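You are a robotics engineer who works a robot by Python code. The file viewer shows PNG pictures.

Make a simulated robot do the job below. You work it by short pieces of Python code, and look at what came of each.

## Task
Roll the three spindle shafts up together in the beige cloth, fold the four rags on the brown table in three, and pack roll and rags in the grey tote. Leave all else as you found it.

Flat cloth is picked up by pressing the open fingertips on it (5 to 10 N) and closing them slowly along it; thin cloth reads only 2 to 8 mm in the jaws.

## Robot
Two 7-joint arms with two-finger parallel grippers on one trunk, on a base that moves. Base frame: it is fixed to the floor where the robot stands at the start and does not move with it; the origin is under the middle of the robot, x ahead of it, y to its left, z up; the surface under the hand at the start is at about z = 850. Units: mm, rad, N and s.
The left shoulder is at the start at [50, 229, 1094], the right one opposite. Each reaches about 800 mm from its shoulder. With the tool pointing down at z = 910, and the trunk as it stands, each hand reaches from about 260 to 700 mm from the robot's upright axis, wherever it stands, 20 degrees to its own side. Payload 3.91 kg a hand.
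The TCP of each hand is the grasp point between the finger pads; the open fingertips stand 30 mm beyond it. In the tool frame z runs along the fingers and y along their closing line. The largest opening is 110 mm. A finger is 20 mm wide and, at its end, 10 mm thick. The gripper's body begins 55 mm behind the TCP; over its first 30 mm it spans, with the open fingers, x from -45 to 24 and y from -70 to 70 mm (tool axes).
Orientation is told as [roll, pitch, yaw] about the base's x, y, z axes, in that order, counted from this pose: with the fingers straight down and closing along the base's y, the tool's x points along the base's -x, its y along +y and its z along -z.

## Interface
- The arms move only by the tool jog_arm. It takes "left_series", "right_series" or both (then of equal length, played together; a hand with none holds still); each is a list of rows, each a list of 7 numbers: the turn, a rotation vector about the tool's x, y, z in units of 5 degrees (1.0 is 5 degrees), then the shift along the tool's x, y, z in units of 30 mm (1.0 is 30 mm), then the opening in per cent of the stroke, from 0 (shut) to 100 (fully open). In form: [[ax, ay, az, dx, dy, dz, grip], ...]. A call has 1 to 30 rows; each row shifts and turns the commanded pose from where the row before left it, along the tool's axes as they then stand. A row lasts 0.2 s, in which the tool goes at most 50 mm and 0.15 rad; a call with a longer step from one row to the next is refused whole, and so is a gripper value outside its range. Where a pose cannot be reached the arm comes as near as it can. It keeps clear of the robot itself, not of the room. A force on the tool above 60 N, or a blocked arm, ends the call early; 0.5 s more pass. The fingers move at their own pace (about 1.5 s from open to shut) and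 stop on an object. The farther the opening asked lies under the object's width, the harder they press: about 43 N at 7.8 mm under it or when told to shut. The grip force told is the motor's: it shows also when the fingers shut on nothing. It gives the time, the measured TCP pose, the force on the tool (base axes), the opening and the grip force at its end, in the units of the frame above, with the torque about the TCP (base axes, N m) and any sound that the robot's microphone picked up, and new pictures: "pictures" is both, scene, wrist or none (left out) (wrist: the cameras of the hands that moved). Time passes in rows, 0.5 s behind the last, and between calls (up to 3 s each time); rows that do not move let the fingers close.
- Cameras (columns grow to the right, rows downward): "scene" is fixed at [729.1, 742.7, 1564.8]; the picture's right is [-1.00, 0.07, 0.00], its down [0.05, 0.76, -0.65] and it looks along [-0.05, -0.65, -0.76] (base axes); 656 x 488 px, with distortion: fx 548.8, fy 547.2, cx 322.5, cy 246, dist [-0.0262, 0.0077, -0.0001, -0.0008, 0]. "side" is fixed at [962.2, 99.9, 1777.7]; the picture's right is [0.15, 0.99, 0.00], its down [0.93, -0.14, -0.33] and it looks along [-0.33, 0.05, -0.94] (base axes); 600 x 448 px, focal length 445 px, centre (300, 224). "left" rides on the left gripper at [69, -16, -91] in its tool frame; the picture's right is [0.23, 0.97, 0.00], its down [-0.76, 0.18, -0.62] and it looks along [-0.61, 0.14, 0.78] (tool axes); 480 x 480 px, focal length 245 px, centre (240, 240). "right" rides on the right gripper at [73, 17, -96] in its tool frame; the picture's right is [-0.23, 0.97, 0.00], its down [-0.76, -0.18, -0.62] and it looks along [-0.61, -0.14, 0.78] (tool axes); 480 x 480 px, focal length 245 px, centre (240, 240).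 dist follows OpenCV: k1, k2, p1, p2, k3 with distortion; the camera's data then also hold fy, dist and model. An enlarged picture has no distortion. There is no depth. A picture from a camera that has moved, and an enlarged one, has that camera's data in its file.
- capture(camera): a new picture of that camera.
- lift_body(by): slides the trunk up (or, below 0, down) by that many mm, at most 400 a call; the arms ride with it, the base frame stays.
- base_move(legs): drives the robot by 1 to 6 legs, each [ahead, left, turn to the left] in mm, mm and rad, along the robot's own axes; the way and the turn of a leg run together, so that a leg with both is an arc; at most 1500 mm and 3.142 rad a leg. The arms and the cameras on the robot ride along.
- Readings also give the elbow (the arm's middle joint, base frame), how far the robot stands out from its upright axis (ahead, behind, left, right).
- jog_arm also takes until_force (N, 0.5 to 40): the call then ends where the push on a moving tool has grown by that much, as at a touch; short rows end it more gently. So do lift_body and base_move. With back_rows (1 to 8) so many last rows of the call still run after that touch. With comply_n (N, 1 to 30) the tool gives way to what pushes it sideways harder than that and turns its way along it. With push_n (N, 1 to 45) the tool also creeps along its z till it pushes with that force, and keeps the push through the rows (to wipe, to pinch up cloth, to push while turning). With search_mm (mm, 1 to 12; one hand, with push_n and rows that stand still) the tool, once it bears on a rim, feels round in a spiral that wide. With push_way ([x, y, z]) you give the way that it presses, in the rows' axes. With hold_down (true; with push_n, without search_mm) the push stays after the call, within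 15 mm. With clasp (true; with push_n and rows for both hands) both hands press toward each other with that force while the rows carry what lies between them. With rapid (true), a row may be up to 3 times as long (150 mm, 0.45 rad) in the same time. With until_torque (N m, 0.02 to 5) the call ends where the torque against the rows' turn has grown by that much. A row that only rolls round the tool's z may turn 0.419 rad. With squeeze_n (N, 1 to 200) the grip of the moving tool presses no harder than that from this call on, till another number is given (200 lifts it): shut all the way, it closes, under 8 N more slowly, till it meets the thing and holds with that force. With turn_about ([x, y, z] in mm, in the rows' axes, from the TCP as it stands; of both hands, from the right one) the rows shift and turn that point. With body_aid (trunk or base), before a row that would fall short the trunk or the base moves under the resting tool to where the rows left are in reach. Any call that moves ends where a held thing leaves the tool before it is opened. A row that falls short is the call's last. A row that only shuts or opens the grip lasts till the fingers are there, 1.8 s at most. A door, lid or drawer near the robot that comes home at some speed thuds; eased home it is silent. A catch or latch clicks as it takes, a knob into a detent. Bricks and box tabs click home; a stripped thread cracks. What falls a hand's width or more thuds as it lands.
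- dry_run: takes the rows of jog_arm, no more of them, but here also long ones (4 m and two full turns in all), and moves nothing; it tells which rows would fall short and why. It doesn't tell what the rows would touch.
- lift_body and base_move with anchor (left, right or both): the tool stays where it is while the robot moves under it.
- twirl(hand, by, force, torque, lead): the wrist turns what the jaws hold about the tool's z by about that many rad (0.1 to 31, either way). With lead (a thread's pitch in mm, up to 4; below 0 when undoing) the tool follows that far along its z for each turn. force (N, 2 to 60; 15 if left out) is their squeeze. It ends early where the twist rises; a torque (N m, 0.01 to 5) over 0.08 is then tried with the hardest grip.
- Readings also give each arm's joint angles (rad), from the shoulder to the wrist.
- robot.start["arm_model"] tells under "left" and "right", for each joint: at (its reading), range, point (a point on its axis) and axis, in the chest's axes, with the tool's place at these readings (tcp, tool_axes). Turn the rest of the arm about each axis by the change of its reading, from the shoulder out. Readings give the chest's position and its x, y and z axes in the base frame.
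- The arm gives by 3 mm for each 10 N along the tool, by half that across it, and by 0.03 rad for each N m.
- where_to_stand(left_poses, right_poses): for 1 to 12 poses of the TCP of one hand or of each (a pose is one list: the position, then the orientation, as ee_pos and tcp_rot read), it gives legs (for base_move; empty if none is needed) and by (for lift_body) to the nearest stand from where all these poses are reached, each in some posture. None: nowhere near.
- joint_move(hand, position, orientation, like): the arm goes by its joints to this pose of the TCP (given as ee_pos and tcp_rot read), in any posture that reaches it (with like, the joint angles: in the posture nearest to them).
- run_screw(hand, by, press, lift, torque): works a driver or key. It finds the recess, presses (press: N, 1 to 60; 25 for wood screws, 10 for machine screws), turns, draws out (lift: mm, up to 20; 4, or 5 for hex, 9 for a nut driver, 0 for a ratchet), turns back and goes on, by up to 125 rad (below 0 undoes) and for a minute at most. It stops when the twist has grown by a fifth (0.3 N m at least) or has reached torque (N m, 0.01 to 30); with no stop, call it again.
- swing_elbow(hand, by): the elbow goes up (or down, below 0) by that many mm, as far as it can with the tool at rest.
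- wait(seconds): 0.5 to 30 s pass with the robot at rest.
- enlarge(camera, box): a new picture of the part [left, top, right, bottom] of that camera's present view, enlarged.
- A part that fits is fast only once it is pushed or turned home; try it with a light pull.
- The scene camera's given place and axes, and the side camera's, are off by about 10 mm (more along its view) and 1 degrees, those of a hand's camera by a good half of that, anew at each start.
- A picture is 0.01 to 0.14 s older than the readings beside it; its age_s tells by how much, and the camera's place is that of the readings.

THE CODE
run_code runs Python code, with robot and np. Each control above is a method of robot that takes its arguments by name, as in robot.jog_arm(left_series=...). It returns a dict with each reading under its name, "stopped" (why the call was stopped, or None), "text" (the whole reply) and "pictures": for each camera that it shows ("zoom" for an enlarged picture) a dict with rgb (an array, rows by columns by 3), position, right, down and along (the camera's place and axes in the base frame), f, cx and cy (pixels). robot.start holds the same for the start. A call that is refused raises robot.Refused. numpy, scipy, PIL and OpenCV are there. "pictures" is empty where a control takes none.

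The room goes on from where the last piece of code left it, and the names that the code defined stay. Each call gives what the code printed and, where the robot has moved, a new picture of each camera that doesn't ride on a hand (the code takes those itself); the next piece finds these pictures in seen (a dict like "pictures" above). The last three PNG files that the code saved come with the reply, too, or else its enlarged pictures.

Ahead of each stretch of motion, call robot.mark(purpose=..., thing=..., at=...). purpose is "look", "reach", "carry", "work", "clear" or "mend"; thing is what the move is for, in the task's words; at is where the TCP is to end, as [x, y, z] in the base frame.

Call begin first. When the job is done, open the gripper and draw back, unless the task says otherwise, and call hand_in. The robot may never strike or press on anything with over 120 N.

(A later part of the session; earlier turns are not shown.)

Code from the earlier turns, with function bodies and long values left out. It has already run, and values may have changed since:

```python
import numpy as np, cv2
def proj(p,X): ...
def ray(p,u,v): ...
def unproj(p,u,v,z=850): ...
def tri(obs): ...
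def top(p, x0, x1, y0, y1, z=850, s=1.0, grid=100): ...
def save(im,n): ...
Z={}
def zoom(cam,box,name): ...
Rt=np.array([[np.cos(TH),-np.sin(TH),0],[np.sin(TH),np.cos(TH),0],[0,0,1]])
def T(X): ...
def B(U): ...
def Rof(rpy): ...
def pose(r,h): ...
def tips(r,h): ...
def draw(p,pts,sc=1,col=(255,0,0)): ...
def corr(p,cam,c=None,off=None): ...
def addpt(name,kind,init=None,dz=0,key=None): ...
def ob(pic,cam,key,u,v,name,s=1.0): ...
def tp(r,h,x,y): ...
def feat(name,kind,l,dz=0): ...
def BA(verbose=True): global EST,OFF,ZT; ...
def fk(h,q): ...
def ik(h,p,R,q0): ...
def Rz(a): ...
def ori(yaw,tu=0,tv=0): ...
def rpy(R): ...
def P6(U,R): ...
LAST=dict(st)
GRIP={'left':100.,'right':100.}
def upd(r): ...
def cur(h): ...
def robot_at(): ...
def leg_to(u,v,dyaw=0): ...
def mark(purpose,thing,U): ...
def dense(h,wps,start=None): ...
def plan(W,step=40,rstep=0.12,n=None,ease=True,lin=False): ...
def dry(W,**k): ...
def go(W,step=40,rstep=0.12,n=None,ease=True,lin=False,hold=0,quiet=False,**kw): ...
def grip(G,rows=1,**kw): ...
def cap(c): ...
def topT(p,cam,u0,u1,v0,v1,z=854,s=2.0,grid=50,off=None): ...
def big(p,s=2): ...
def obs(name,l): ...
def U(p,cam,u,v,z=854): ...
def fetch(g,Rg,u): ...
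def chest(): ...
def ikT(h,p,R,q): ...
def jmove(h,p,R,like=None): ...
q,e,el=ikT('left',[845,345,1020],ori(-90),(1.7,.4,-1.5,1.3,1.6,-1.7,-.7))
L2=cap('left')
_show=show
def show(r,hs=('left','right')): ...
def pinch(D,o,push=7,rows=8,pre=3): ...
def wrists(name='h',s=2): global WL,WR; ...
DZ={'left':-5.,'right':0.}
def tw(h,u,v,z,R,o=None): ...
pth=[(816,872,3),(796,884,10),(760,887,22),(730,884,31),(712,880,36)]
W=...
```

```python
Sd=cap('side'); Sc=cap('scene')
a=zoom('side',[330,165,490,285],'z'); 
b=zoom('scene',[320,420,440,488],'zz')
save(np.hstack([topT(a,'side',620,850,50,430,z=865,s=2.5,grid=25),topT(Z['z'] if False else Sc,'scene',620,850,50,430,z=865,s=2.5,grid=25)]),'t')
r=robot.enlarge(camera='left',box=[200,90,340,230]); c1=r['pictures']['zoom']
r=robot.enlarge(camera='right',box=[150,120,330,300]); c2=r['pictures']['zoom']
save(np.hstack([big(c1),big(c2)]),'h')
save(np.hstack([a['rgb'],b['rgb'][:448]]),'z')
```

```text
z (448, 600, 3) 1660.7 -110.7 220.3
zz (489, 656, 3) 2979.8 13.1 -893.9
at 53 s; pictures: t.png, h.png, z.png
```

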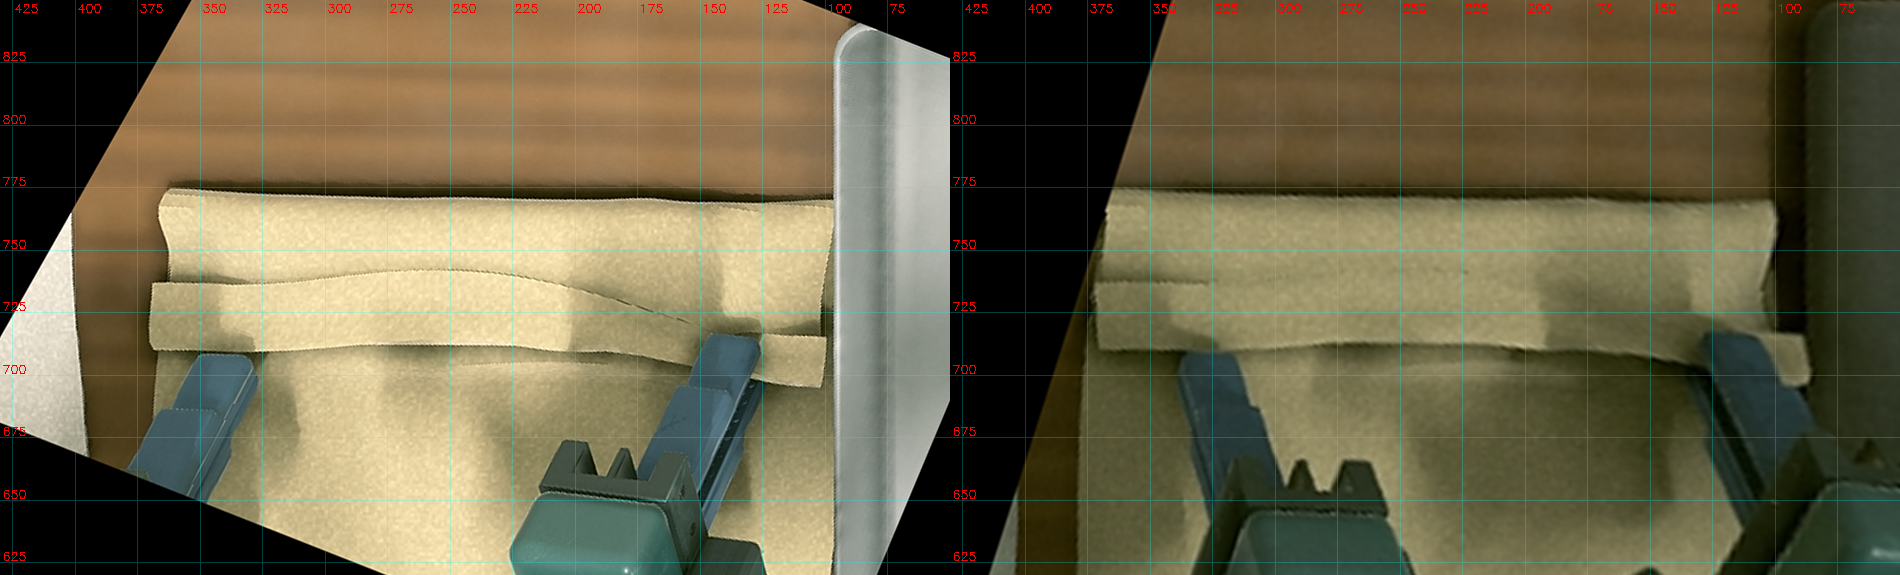

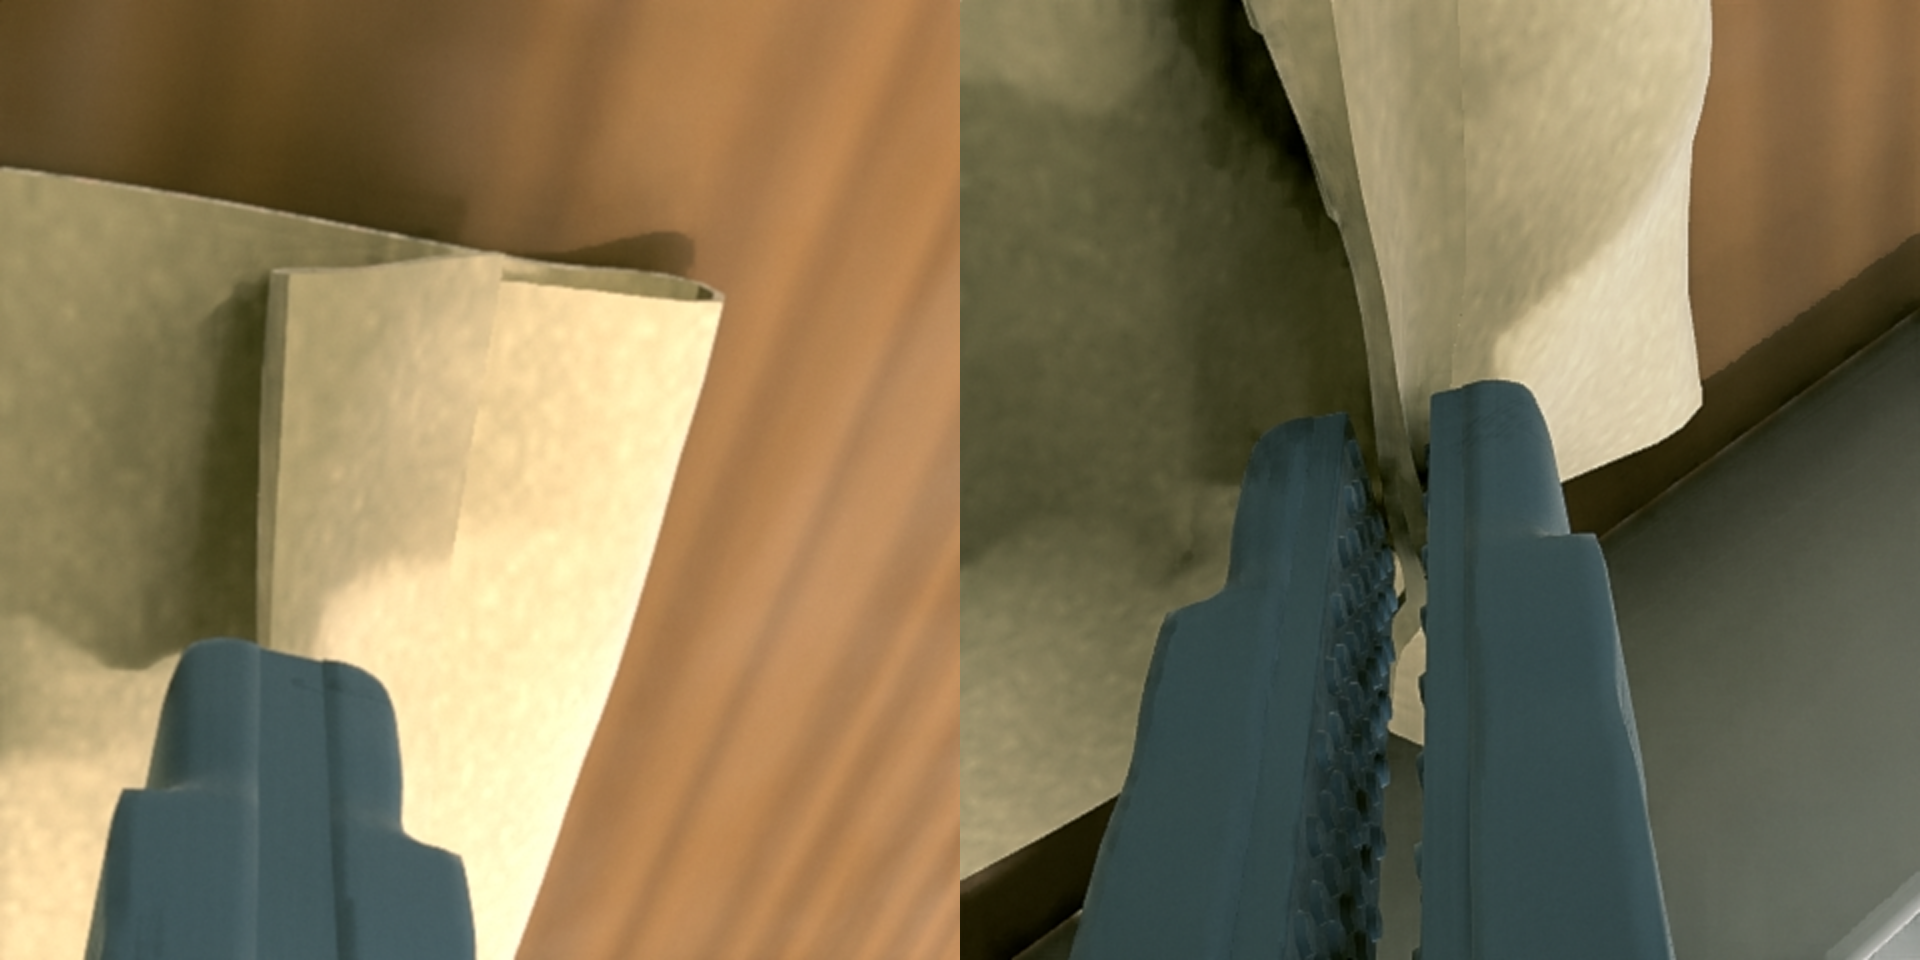

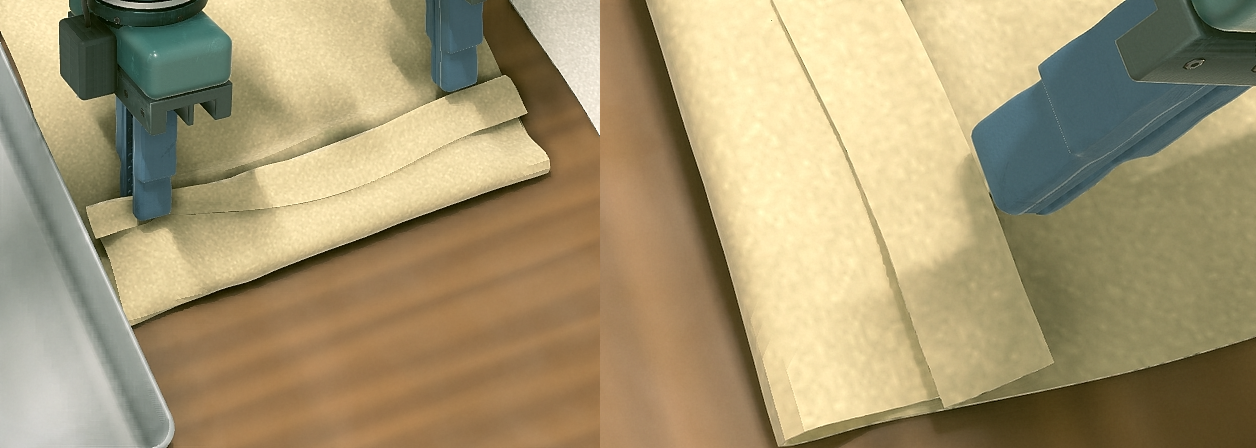

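```python
HO={'left':np.array([-2.,-11.,5.]),'right':np.zeros(3)}   # true minus told
def tw(h,u,v,z,R,o=None): return (np.array([u,v,z])-HO[h]-30*R[:,2],R,o)
def tip(h):
    p,R=cur(h); return p+30*R[:,2]+HO[h]
def U(p,cam,u,v,z=854): return T(unproj(corr(p,cam,off=B(HO[cam]) if cam in HO else None),u,v,z))
_topT=topT
def topT(p,cam,*a,**k): return _topT(p,cam,*a,off=B(HO[cam]) if cam in HO else None,**k)
for ur in (225,238):
    for h,v in (('left',351),('right',131)):
        for u,tu in ((512,0),(865,0),(865,8)):
            R=ori(-90,tu); q,e,el=ik(h,np.array([u-ur,v-234,856-1094.])-30*R[:,2],R,np.array(LAST[h+'_joint angles'])); print(ur,h,u,tu,round(e,1),q.round(2).tolist())
mark('clear','beige cloth',[660,131,935])
grip({'right':24})
r=go({'left':[tw('left',690,335,900,ori(-90,30),15),tw('left',610,340,915,ori(-90,0),30)],'right':[tw('right',690,131,900,ori(-90,30,-6),24),tw('right',610,133,915,ori(-90,0),30)]},step=30)
mark('reach','beige cloth',[512,133,884])
r=upd(robot.base_move(legs=[leg_to(232,234)])); show(r); print(robot_at())
wrists()
Sc=cap('scene')
save(np.hstack([topT(WL,'left',450,850,50,430,s=1.6),topT(WR,'right',450,850,50,430,s=1.6),topT(Sc,'scene',450,850,50,430,s=1.6)]),'t')
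```

```text
225 left 512 0 0.0 [1.42, 0.71, -1.5, 2.38, 1.47, -1.64, 0.09]
225 left 865 0 0.1 [1.47, 0.05, -1.29, 0.51, 1.28, -1.61, -1.14]
225 left 865 8 0.0 [1.44, 0.22, -1.35, 0.86, 1.27, -1.52, -0.95]
225 right 512 0 0.0 [1.56, 0.66, -1.63, 2.36, -1.63, 1.53, 0.13]
225 right 865 0 0.1 [1.51, 0.01, -1.42, 0.45, -1.73, 1.58, -1.13]
225 right 865 8 0.0 [1.5, 0.19, -1.49, 0.84, -1.75, 1.47, -0.92]
238 left 512 0 0.0 [1.42, 0.71, -1.5, 2.43, 1.47, -1.64, 0.14]
238 left 865 0 0.0 [1.45, 0.13, -1.31, 0.69, 1.31, -1.63, -1.04]
238 left 865 8 0.0 [1.44, 0.27, -1.37, 0.97, 1.28, -1.53, -0.89]
238 right 512 0 0.0 [1.56, 0.65, -1.63, 2.4, -1.63, 1.53, 0.18]
238 right 865 0 0.0 [1.5, 0.1, -1.44, 0.65, -1.71, 1.59, -1.03]
238 right 865 8 0.0 [1.5, 0.24, -1.5, 0.95, -1.75, 1.47, -0.86]
t=53.6 stopped=None
 right: [693.9 134.7 901.9] yaw -94.5 tu 34.9 tv -8.0 F [-0.7  0.6  0.1] open 24.0 gf 0.1 elbow [ 639.5 -128.3 1116. ] 
t=55.7 stopped=None
 left: [611.4 351.  940. ] yaw -90.0 tu 0.2 tv 0.2 F [ 0.1 -0.  -0.2] open 30.0 gf 0.0 elbow [ 612.9  647.8 1086. ]
 right: [609.7 132.6 945.6] yaw -89.8 tu 0.1 tv 0.0 F [0.8 0.4 0.6] open 30.0 gf 0.0 elbow [ 616.2 -167.1 1120. ] 
t=57.0 stopped=None
 left: [532.4 351.2 940.1] yaw -89.8 tu -0.0 tv 0.2 F [-0.1 -0.1  0. ] open 30.0 gf 0.1 elbow [ 532.7  648.2 1086. ]
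 right: [530.6 133.5 945.8] yaw -89.7 tu 0.2 tv -0.1 F [0.4 0.2 0.6] open 30.0 gf 0.1 elbow [ 538.3 -166.3 1119.9] 
(array([230.7, 236.3]), np.float64(0.13532506752201784))
at 57 s; pictures: scene, side, h.png, t.png
```

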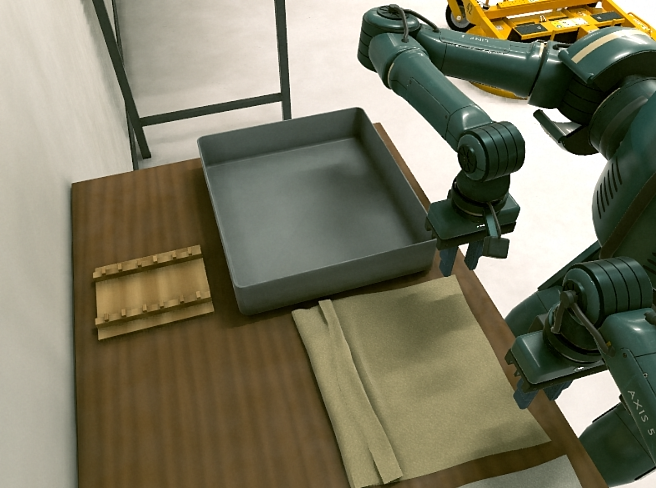

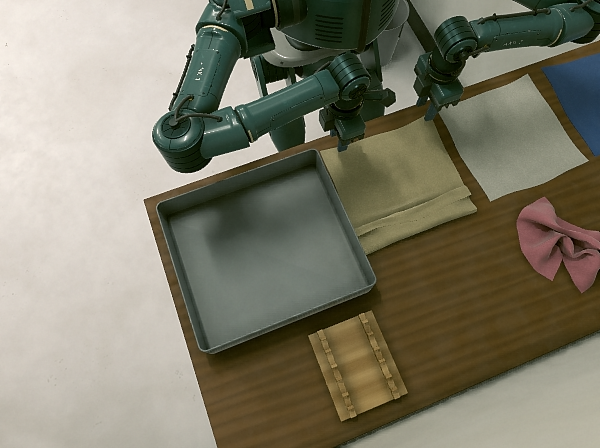

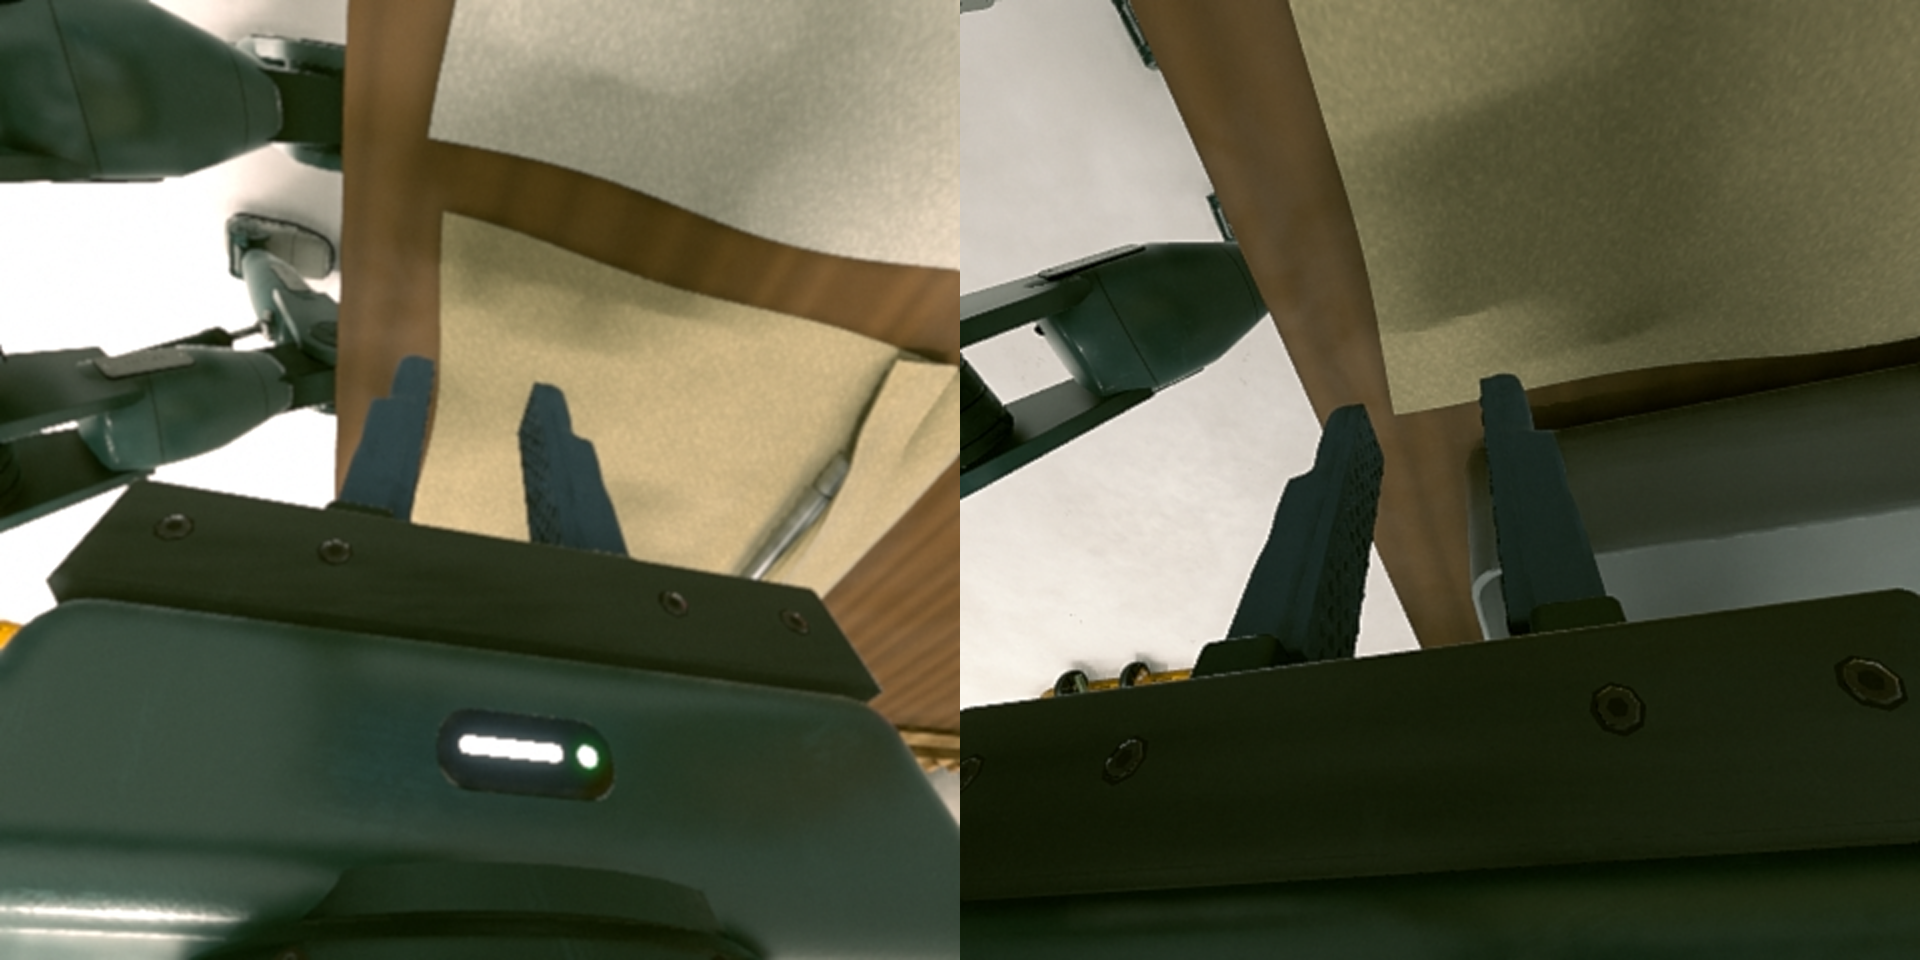

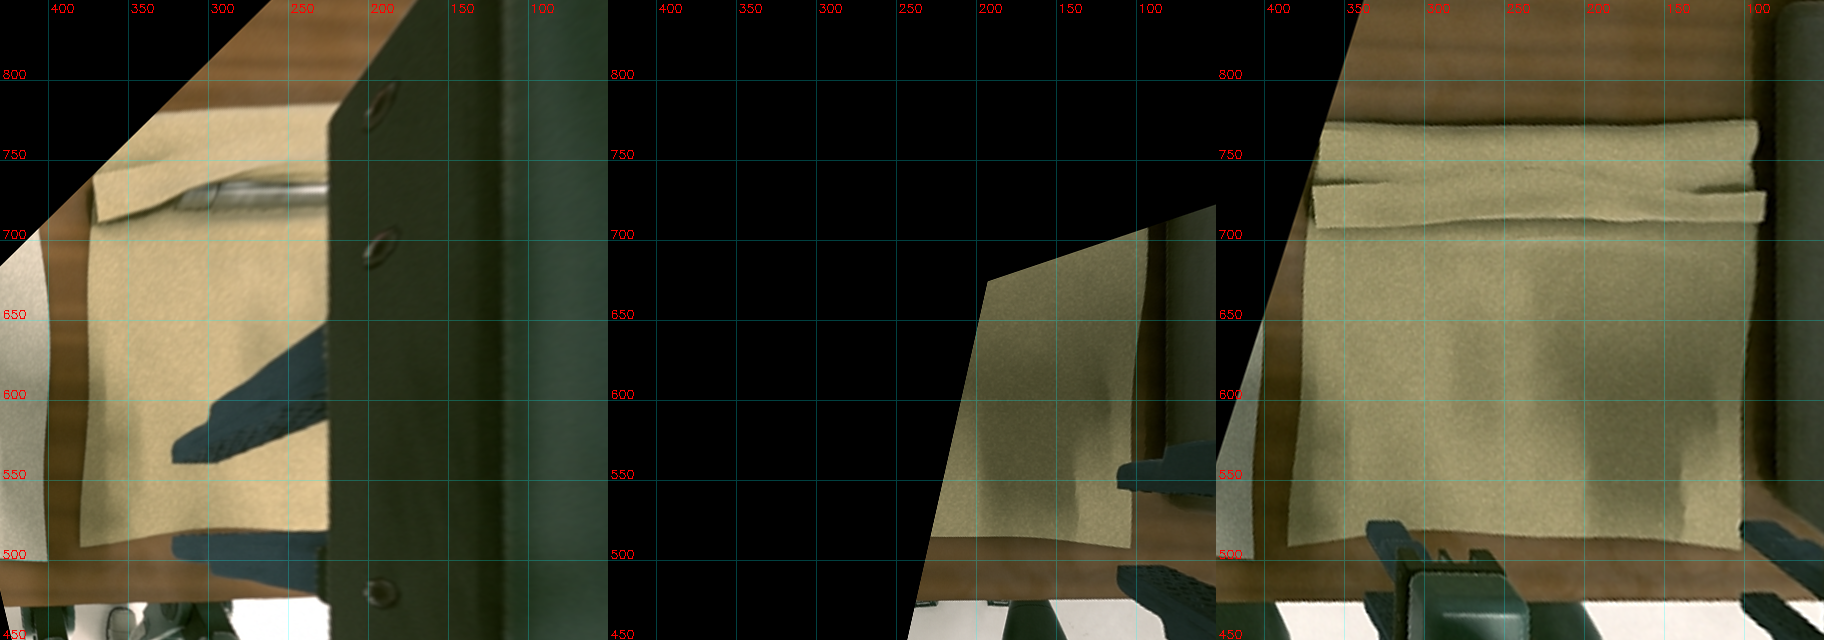

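```python
Rv=ori(-90)
r=go({'left':[tw('left',527,346,880,Rv,30),tw('left',526,347,856,Rv,30)],'right':[tw('right',524,134,880,Rv,30),tw('right',522.5,134,856,Rv,30)]},step=25)
mark('work','beige cloth',[533,134,884])
r=pinch({'left':[11,0,0],'right':[11,0,0]},30,rows=7)
def wz(name='h',bl=[160,110,320,270],br=[150,130,310,290]):
    c1=robot.enlarge(camera='left',box=bl)['pictures']['zoom']; c2=robot.enlarge(camera='right',box=br)['pictures']['zoom']
    save(np.hstack([big(c1),big(c2)]),name)
wz(bl=[170,90,310,230])
```

```text
t=59.2 stopped=None
 left: [527.9 358.4 880.9] yaw -90.2 tu -0.1 tv 0.1 F [-0.1  0.   0. ] open 30.0 gf 0.0 elbow [ 521.5  657.7 1053.1]
 right: [523.5 133.4 885.5] yaw -89.7 tu 0.2 tv -0.1 F [0.3 0.1 0.6] open 30.0 gf 0.3 elbow [ 538.3 -166.4 1085.1] 
t=61.7 stopped=None
 left: [538.4 357.9 879.5] yaw -90.1 tu 0.0 tv 0.1 F [-1.9 -0.7  6.3] open 4.1 gf 9.7 elbow [ 521.5  656.9 1052. ]
 right: [533.8 134.1 882.9] yaw -90.1 tu 0.1 tv -0.1 F [-1.8  0.3  7.9] open 4.3 gf 10.4 elbow [ 538.6 -165.3 1083.9]
at 62 s; pictures: scene, side, h.png
```

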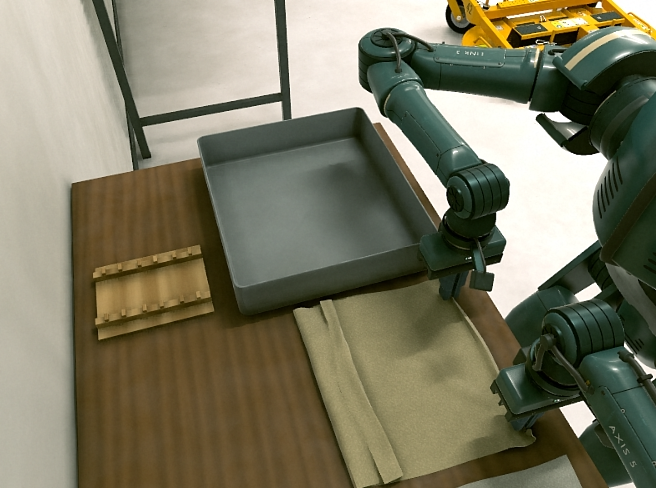

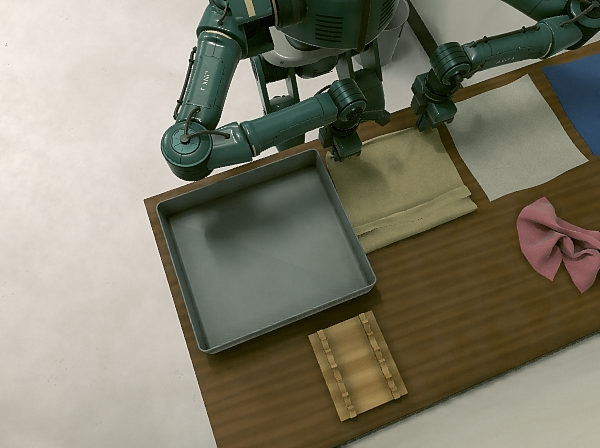

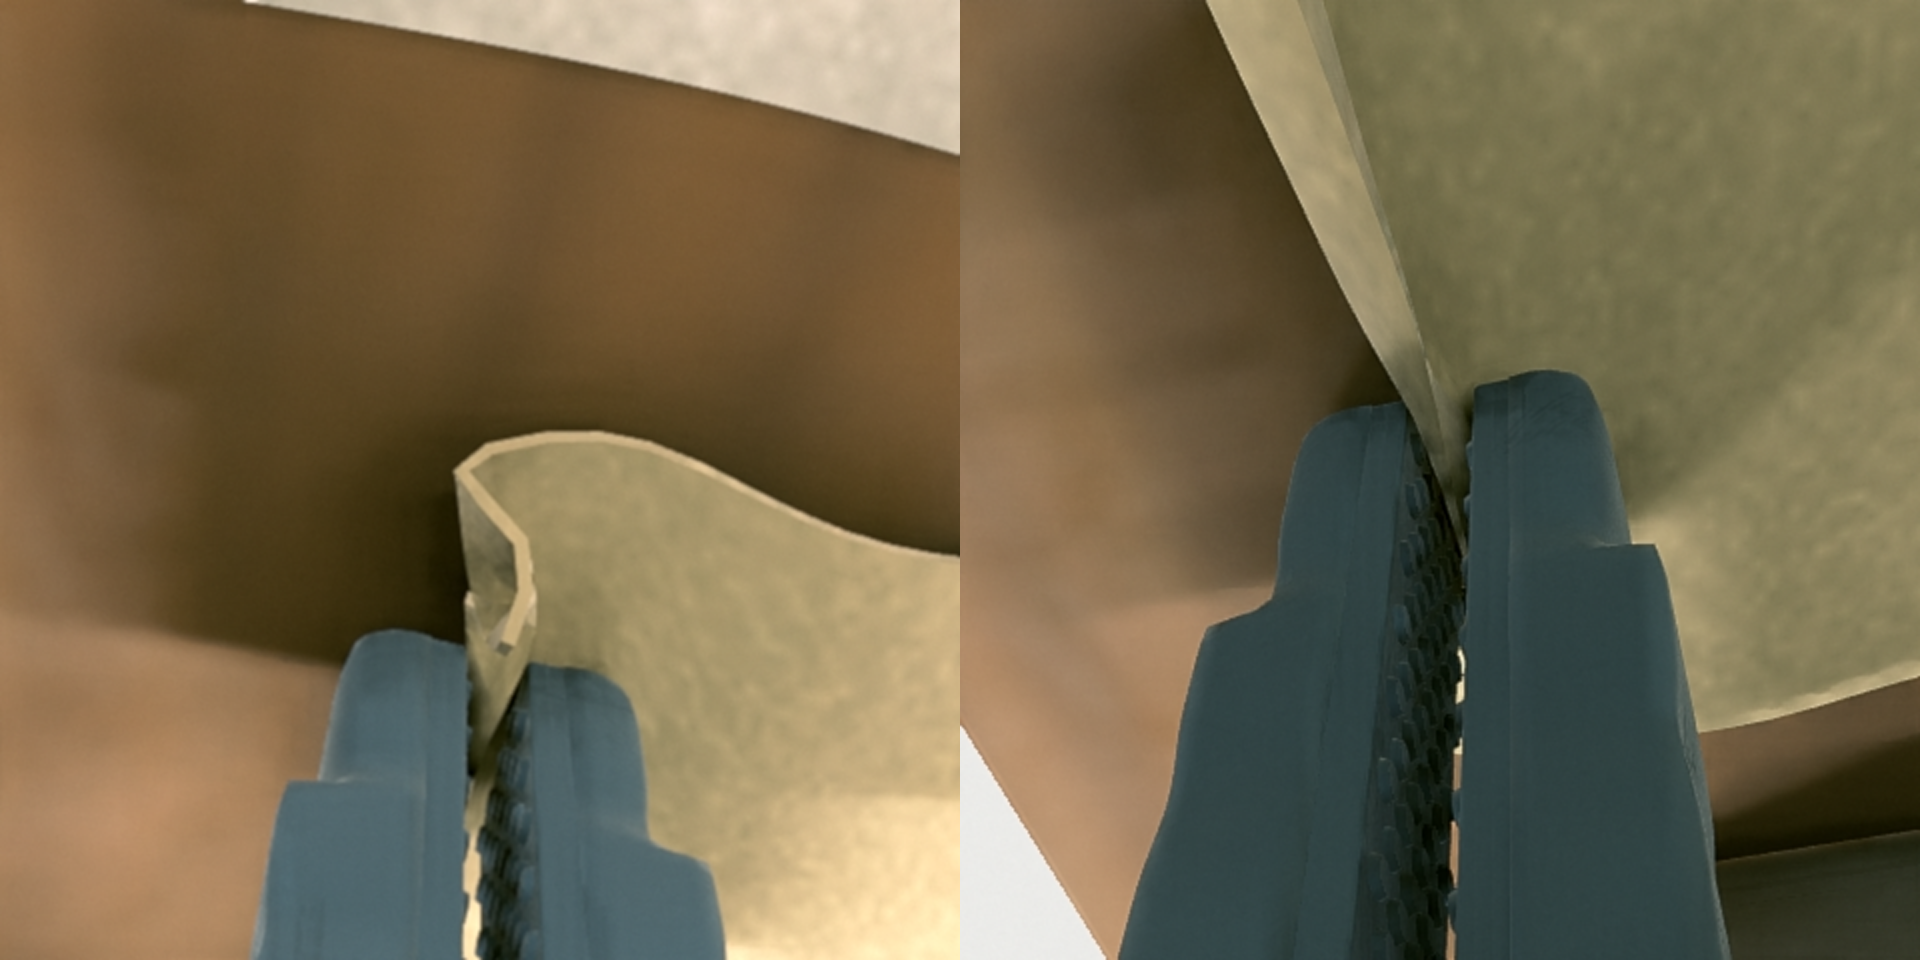

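```python
pth=[(545,890,0),(600,955,0),(680,995,0),(760,1000,0),(830,955,2),(866,908,4),(876,882,5)]
W={'left':[tw('left',u,347-(u-535)/340*6,z,ori(-90,t)) for u,z,t in pth],'right':[tw('right',u,134-(u-535)/340*3,z,ori(-90,t)) for u,z,t in pth]}
dry(W,step=22)
mark('work','beige cloth',W['right'][-1][0])
r=go(W,step=22,hold=2)
wrists()
a=zoom('scene',[200,290,420,488],'z')
```

```text
25 rows: every row is in reach
t=67.4 stopped=None
 left: [876.2 352.8 904.1] yaw -89.8 tu 4.8 tv 0.2 F [-0.2  0.  -0.3] open 2.2 gf 43.1 elbow [ 590.4  485.9 1086.9]
 right: [874.6 131.4 908.8] yaw -90.0 tu 4.8 tv 0.2 F [-0.2  0.4  0.1] open 2.2 gf 43.1 elbow [ 591.6   -8.3 1097. ] 
z (489, 656, 3) 1341.3 358.3 -108.0
at 67 s; pictures: scene, side, h.png, z.png
```

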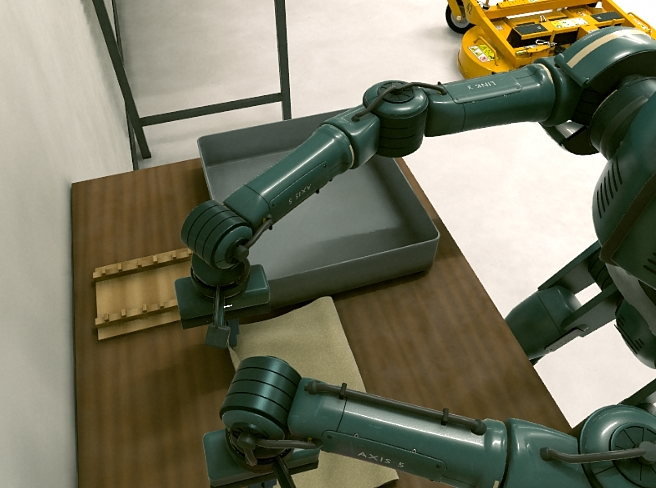

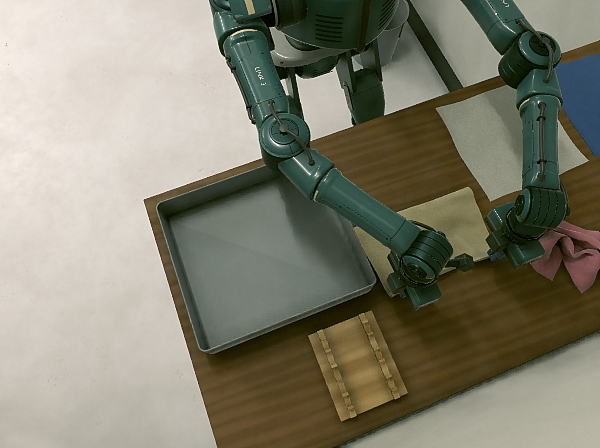

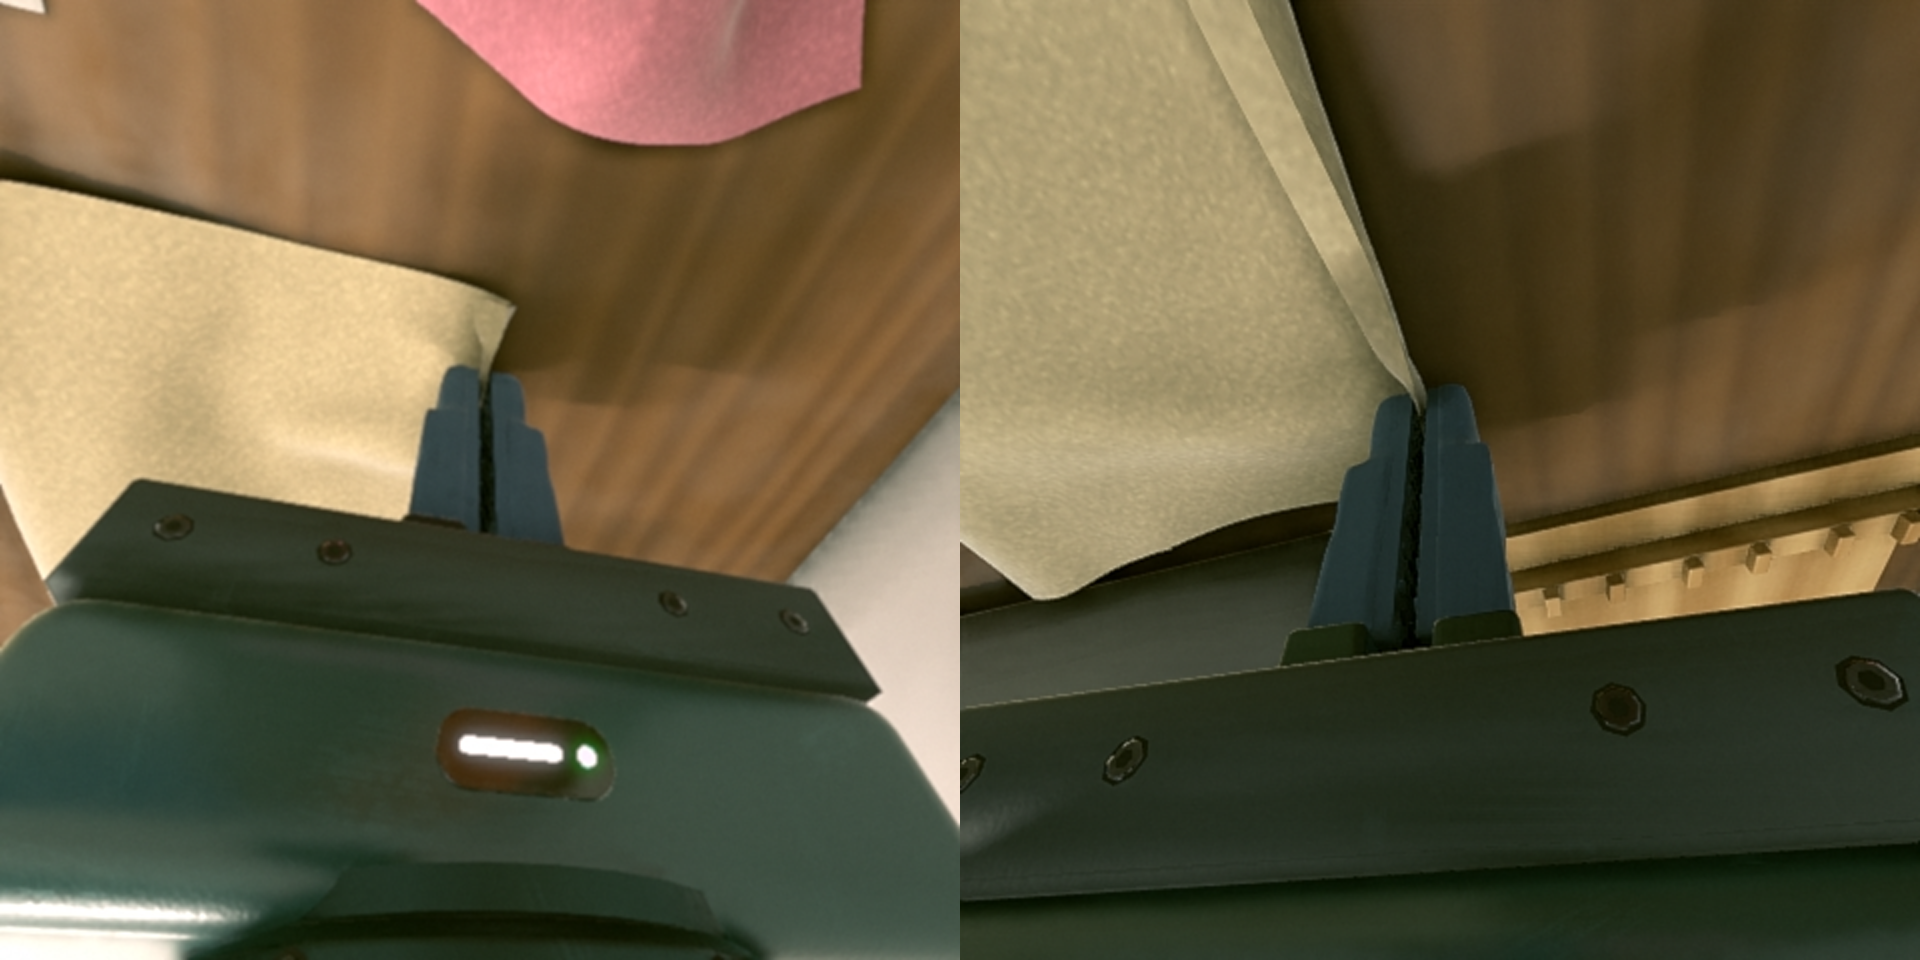

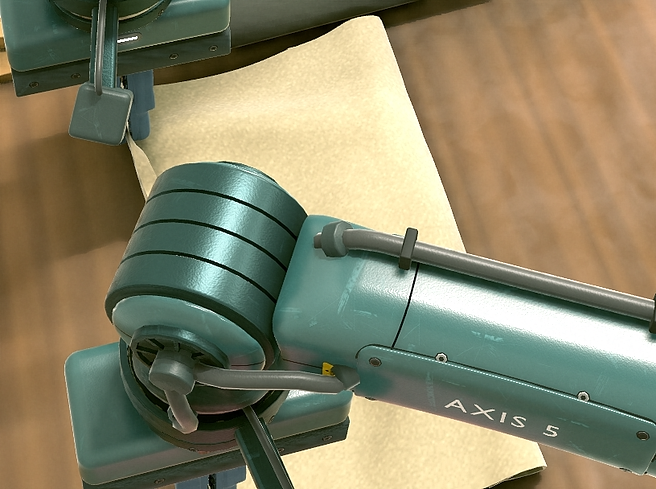

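```python
print(U(Z['z'],'scene',378,17,865),U(Z['z'],'scene',420,125,865),U(Z['z'],'scene',463,248,865),U(Z['z'],'scene',545,468,865))
r=go({'left':[tw('left',892,341,874,ori(-90,8))],'right':[tw('right',892,131,874,ori(-90,8))]},step=4,ease=False,until_force=2,hold=0)
wrists()
a=zoom('scene',[200,290,420,488],'z')
print(U(Z['z'],'scene',378,17,865))
```

```text
[712.5  91.8 865. ] [713.  172.4 865. ] [715.9 252.4 865. ] [717.9 373.3 865. ]
t=68.8 stopped=None
 left: [889.3 351.9 898.6] yaw -90.1 tu 8.4 tv -0.2 F [-0.3 -0.  -0.3] open 2.2 gf 43.0 elbow [ 591.1  483.5 1083. ]
 right: [887.8 130.7 903.5] yaw -90.2 tu 8.0 tv 0.1 F [-0.4  0.6  0. ] open 2.2 gf 43.1 elbow [ 592.5   -4.5 1093.8] 
z (489, 656, 3) 1341.3 358.3 -108.0
[712.5  91.8 865. ]
at 69 s; pictures: scene, side, h.png, z.png
```

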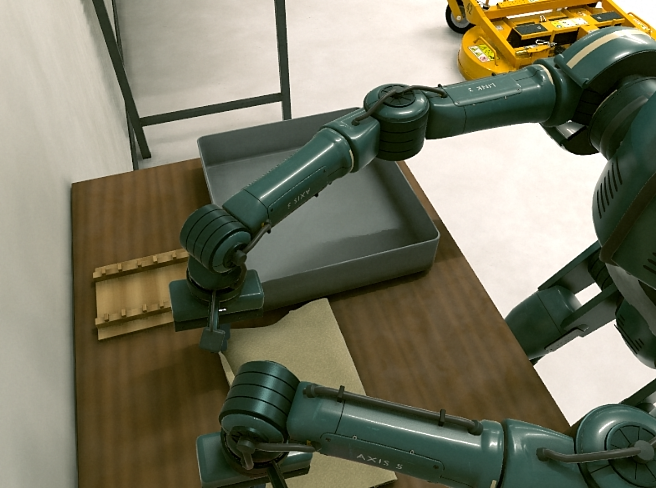

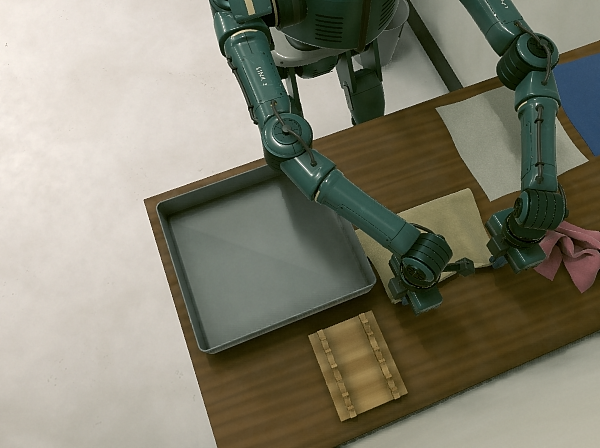

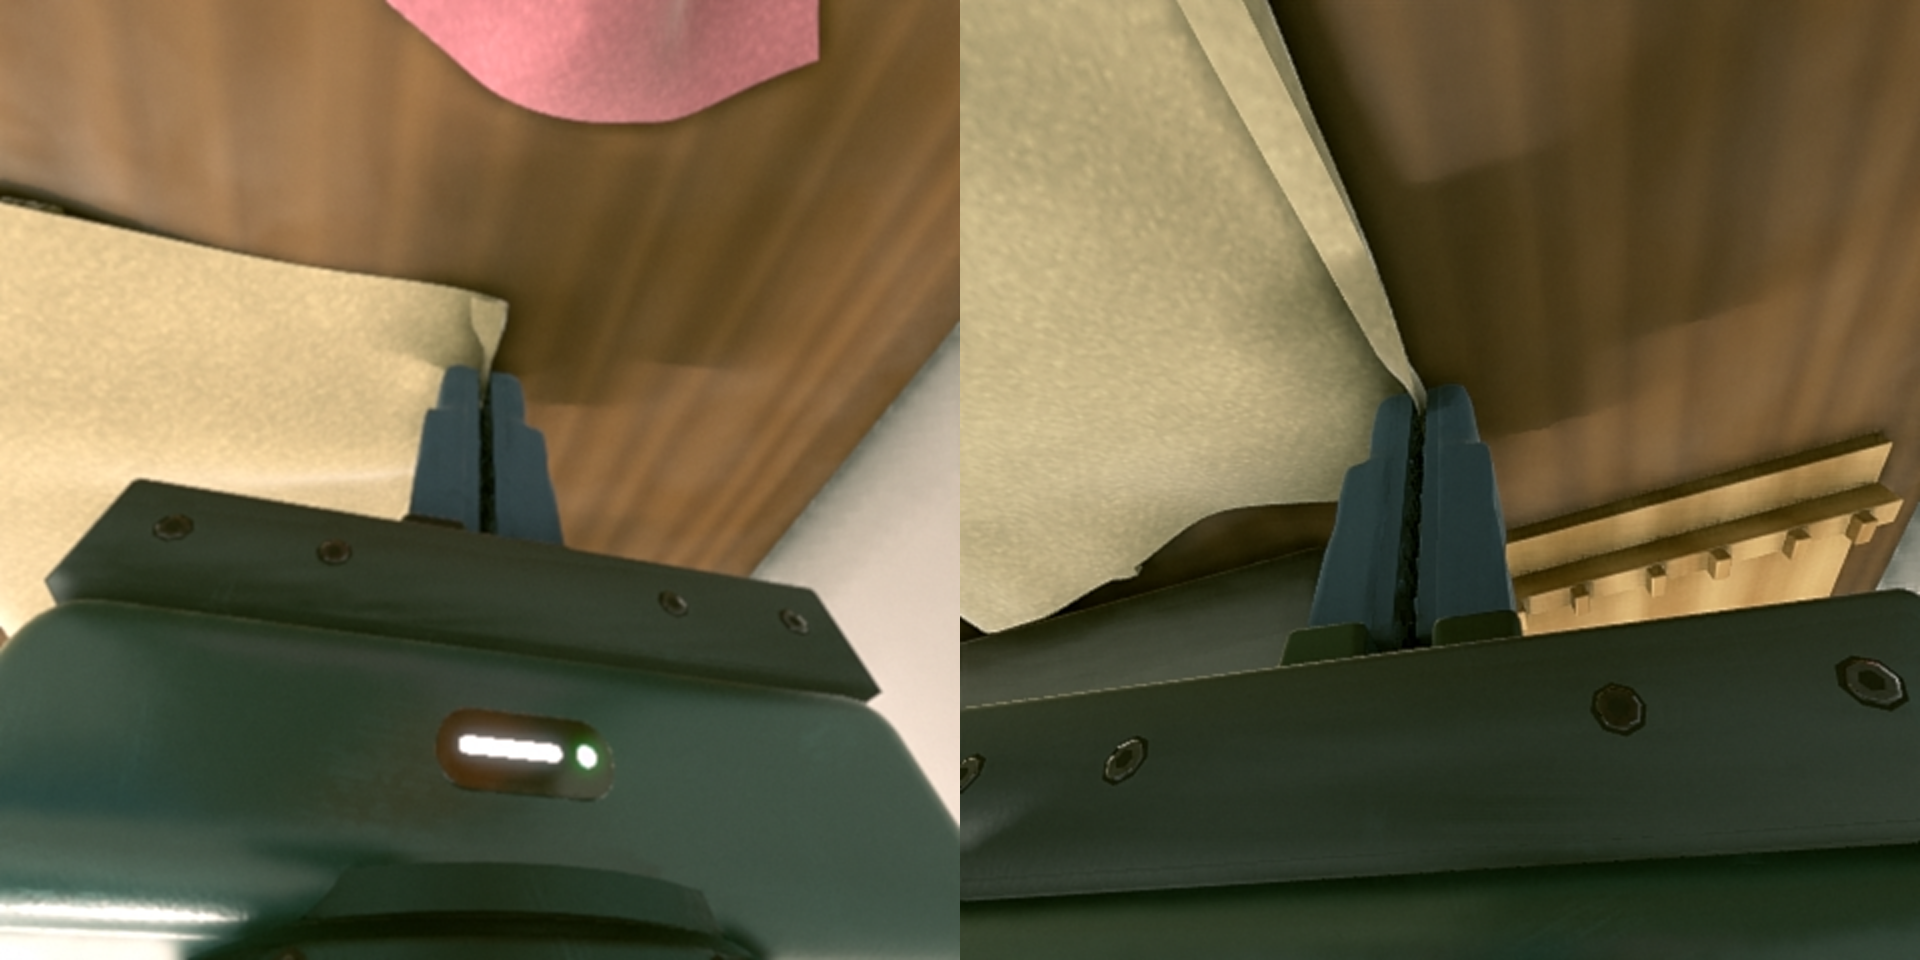

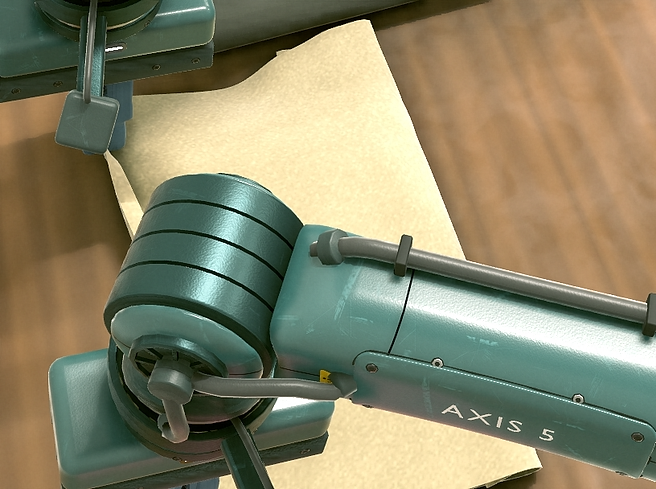

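```python
r=go({'left':[tw('left',884,341,860,ori(-90,7))],'right':[tw('right',884,131,860,ori(-90,7))]},step=8,quiet=True)
mark('clear','beige cloth',[890,131,930])
grip({'left':16,'right':16})
mark('reach','roll',[745,235,884])
r=go({'left':[tw('left',896,341,878,ori(-90,10),22),tw('left',860,400,950,ori(-90,5),30),tw('left',700,500,1000,ori(-90,0),30)],
      'right':[tw('right',896,131,878,ori(-90,10),22),tw('right',840,160,925,ori(-90,5),50),tw('right',690,235,930,ori(-90,0),90)]},step=35)
a=zoom('scene',[180,290,420,488],'z'); Sd=cap('side')
save(np.hstack([topT(a,'scene',650,950,50,430,z=858,s=2,grid=25),topT(Sd,'side',650,950,50,430,z=858,s=2,grid=25)]),'t')
wrists()
```

```text
t=71.0 stopped=None
 left: [882.8 351.5 885.3] yaw -90.0 tu 6.7 tv 0.1 F [-0.2 -0.3 -0.2] open 16.2 gf 0.1 elbow [ 590.9  482.6 1076. ]
 right: [880.  131.4 889.7] yaw -89.6 tu 7.3 tv -0.2 F [-0.   0.7  0. ] open 16.2 gf 0.0 elbow [ 591.9  -11.5 1086.9] 
t=74.0 stopped=None
 left: [ 701.6  512.4 1024.1] yaw -90.0 tu 0.1 tv -0.2 F [ 0.1  0.2 -0.2] open 31.3 gf 0.1 elbow [ 483.4  699.9 1123.8]
 right: [690.5 234.7 961.4] yaw -90.0 tu -0.4 tv 0.1 F [0.7 0.2 0.3] open 90.7 gf 0.1 elbow [ 586.7  -46.3 1122.1] 
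z (489, 656, 3) 1340.7 383.0 -108.0
at 74 s; pictures: scene, side, z.png, t.png, h.png
```

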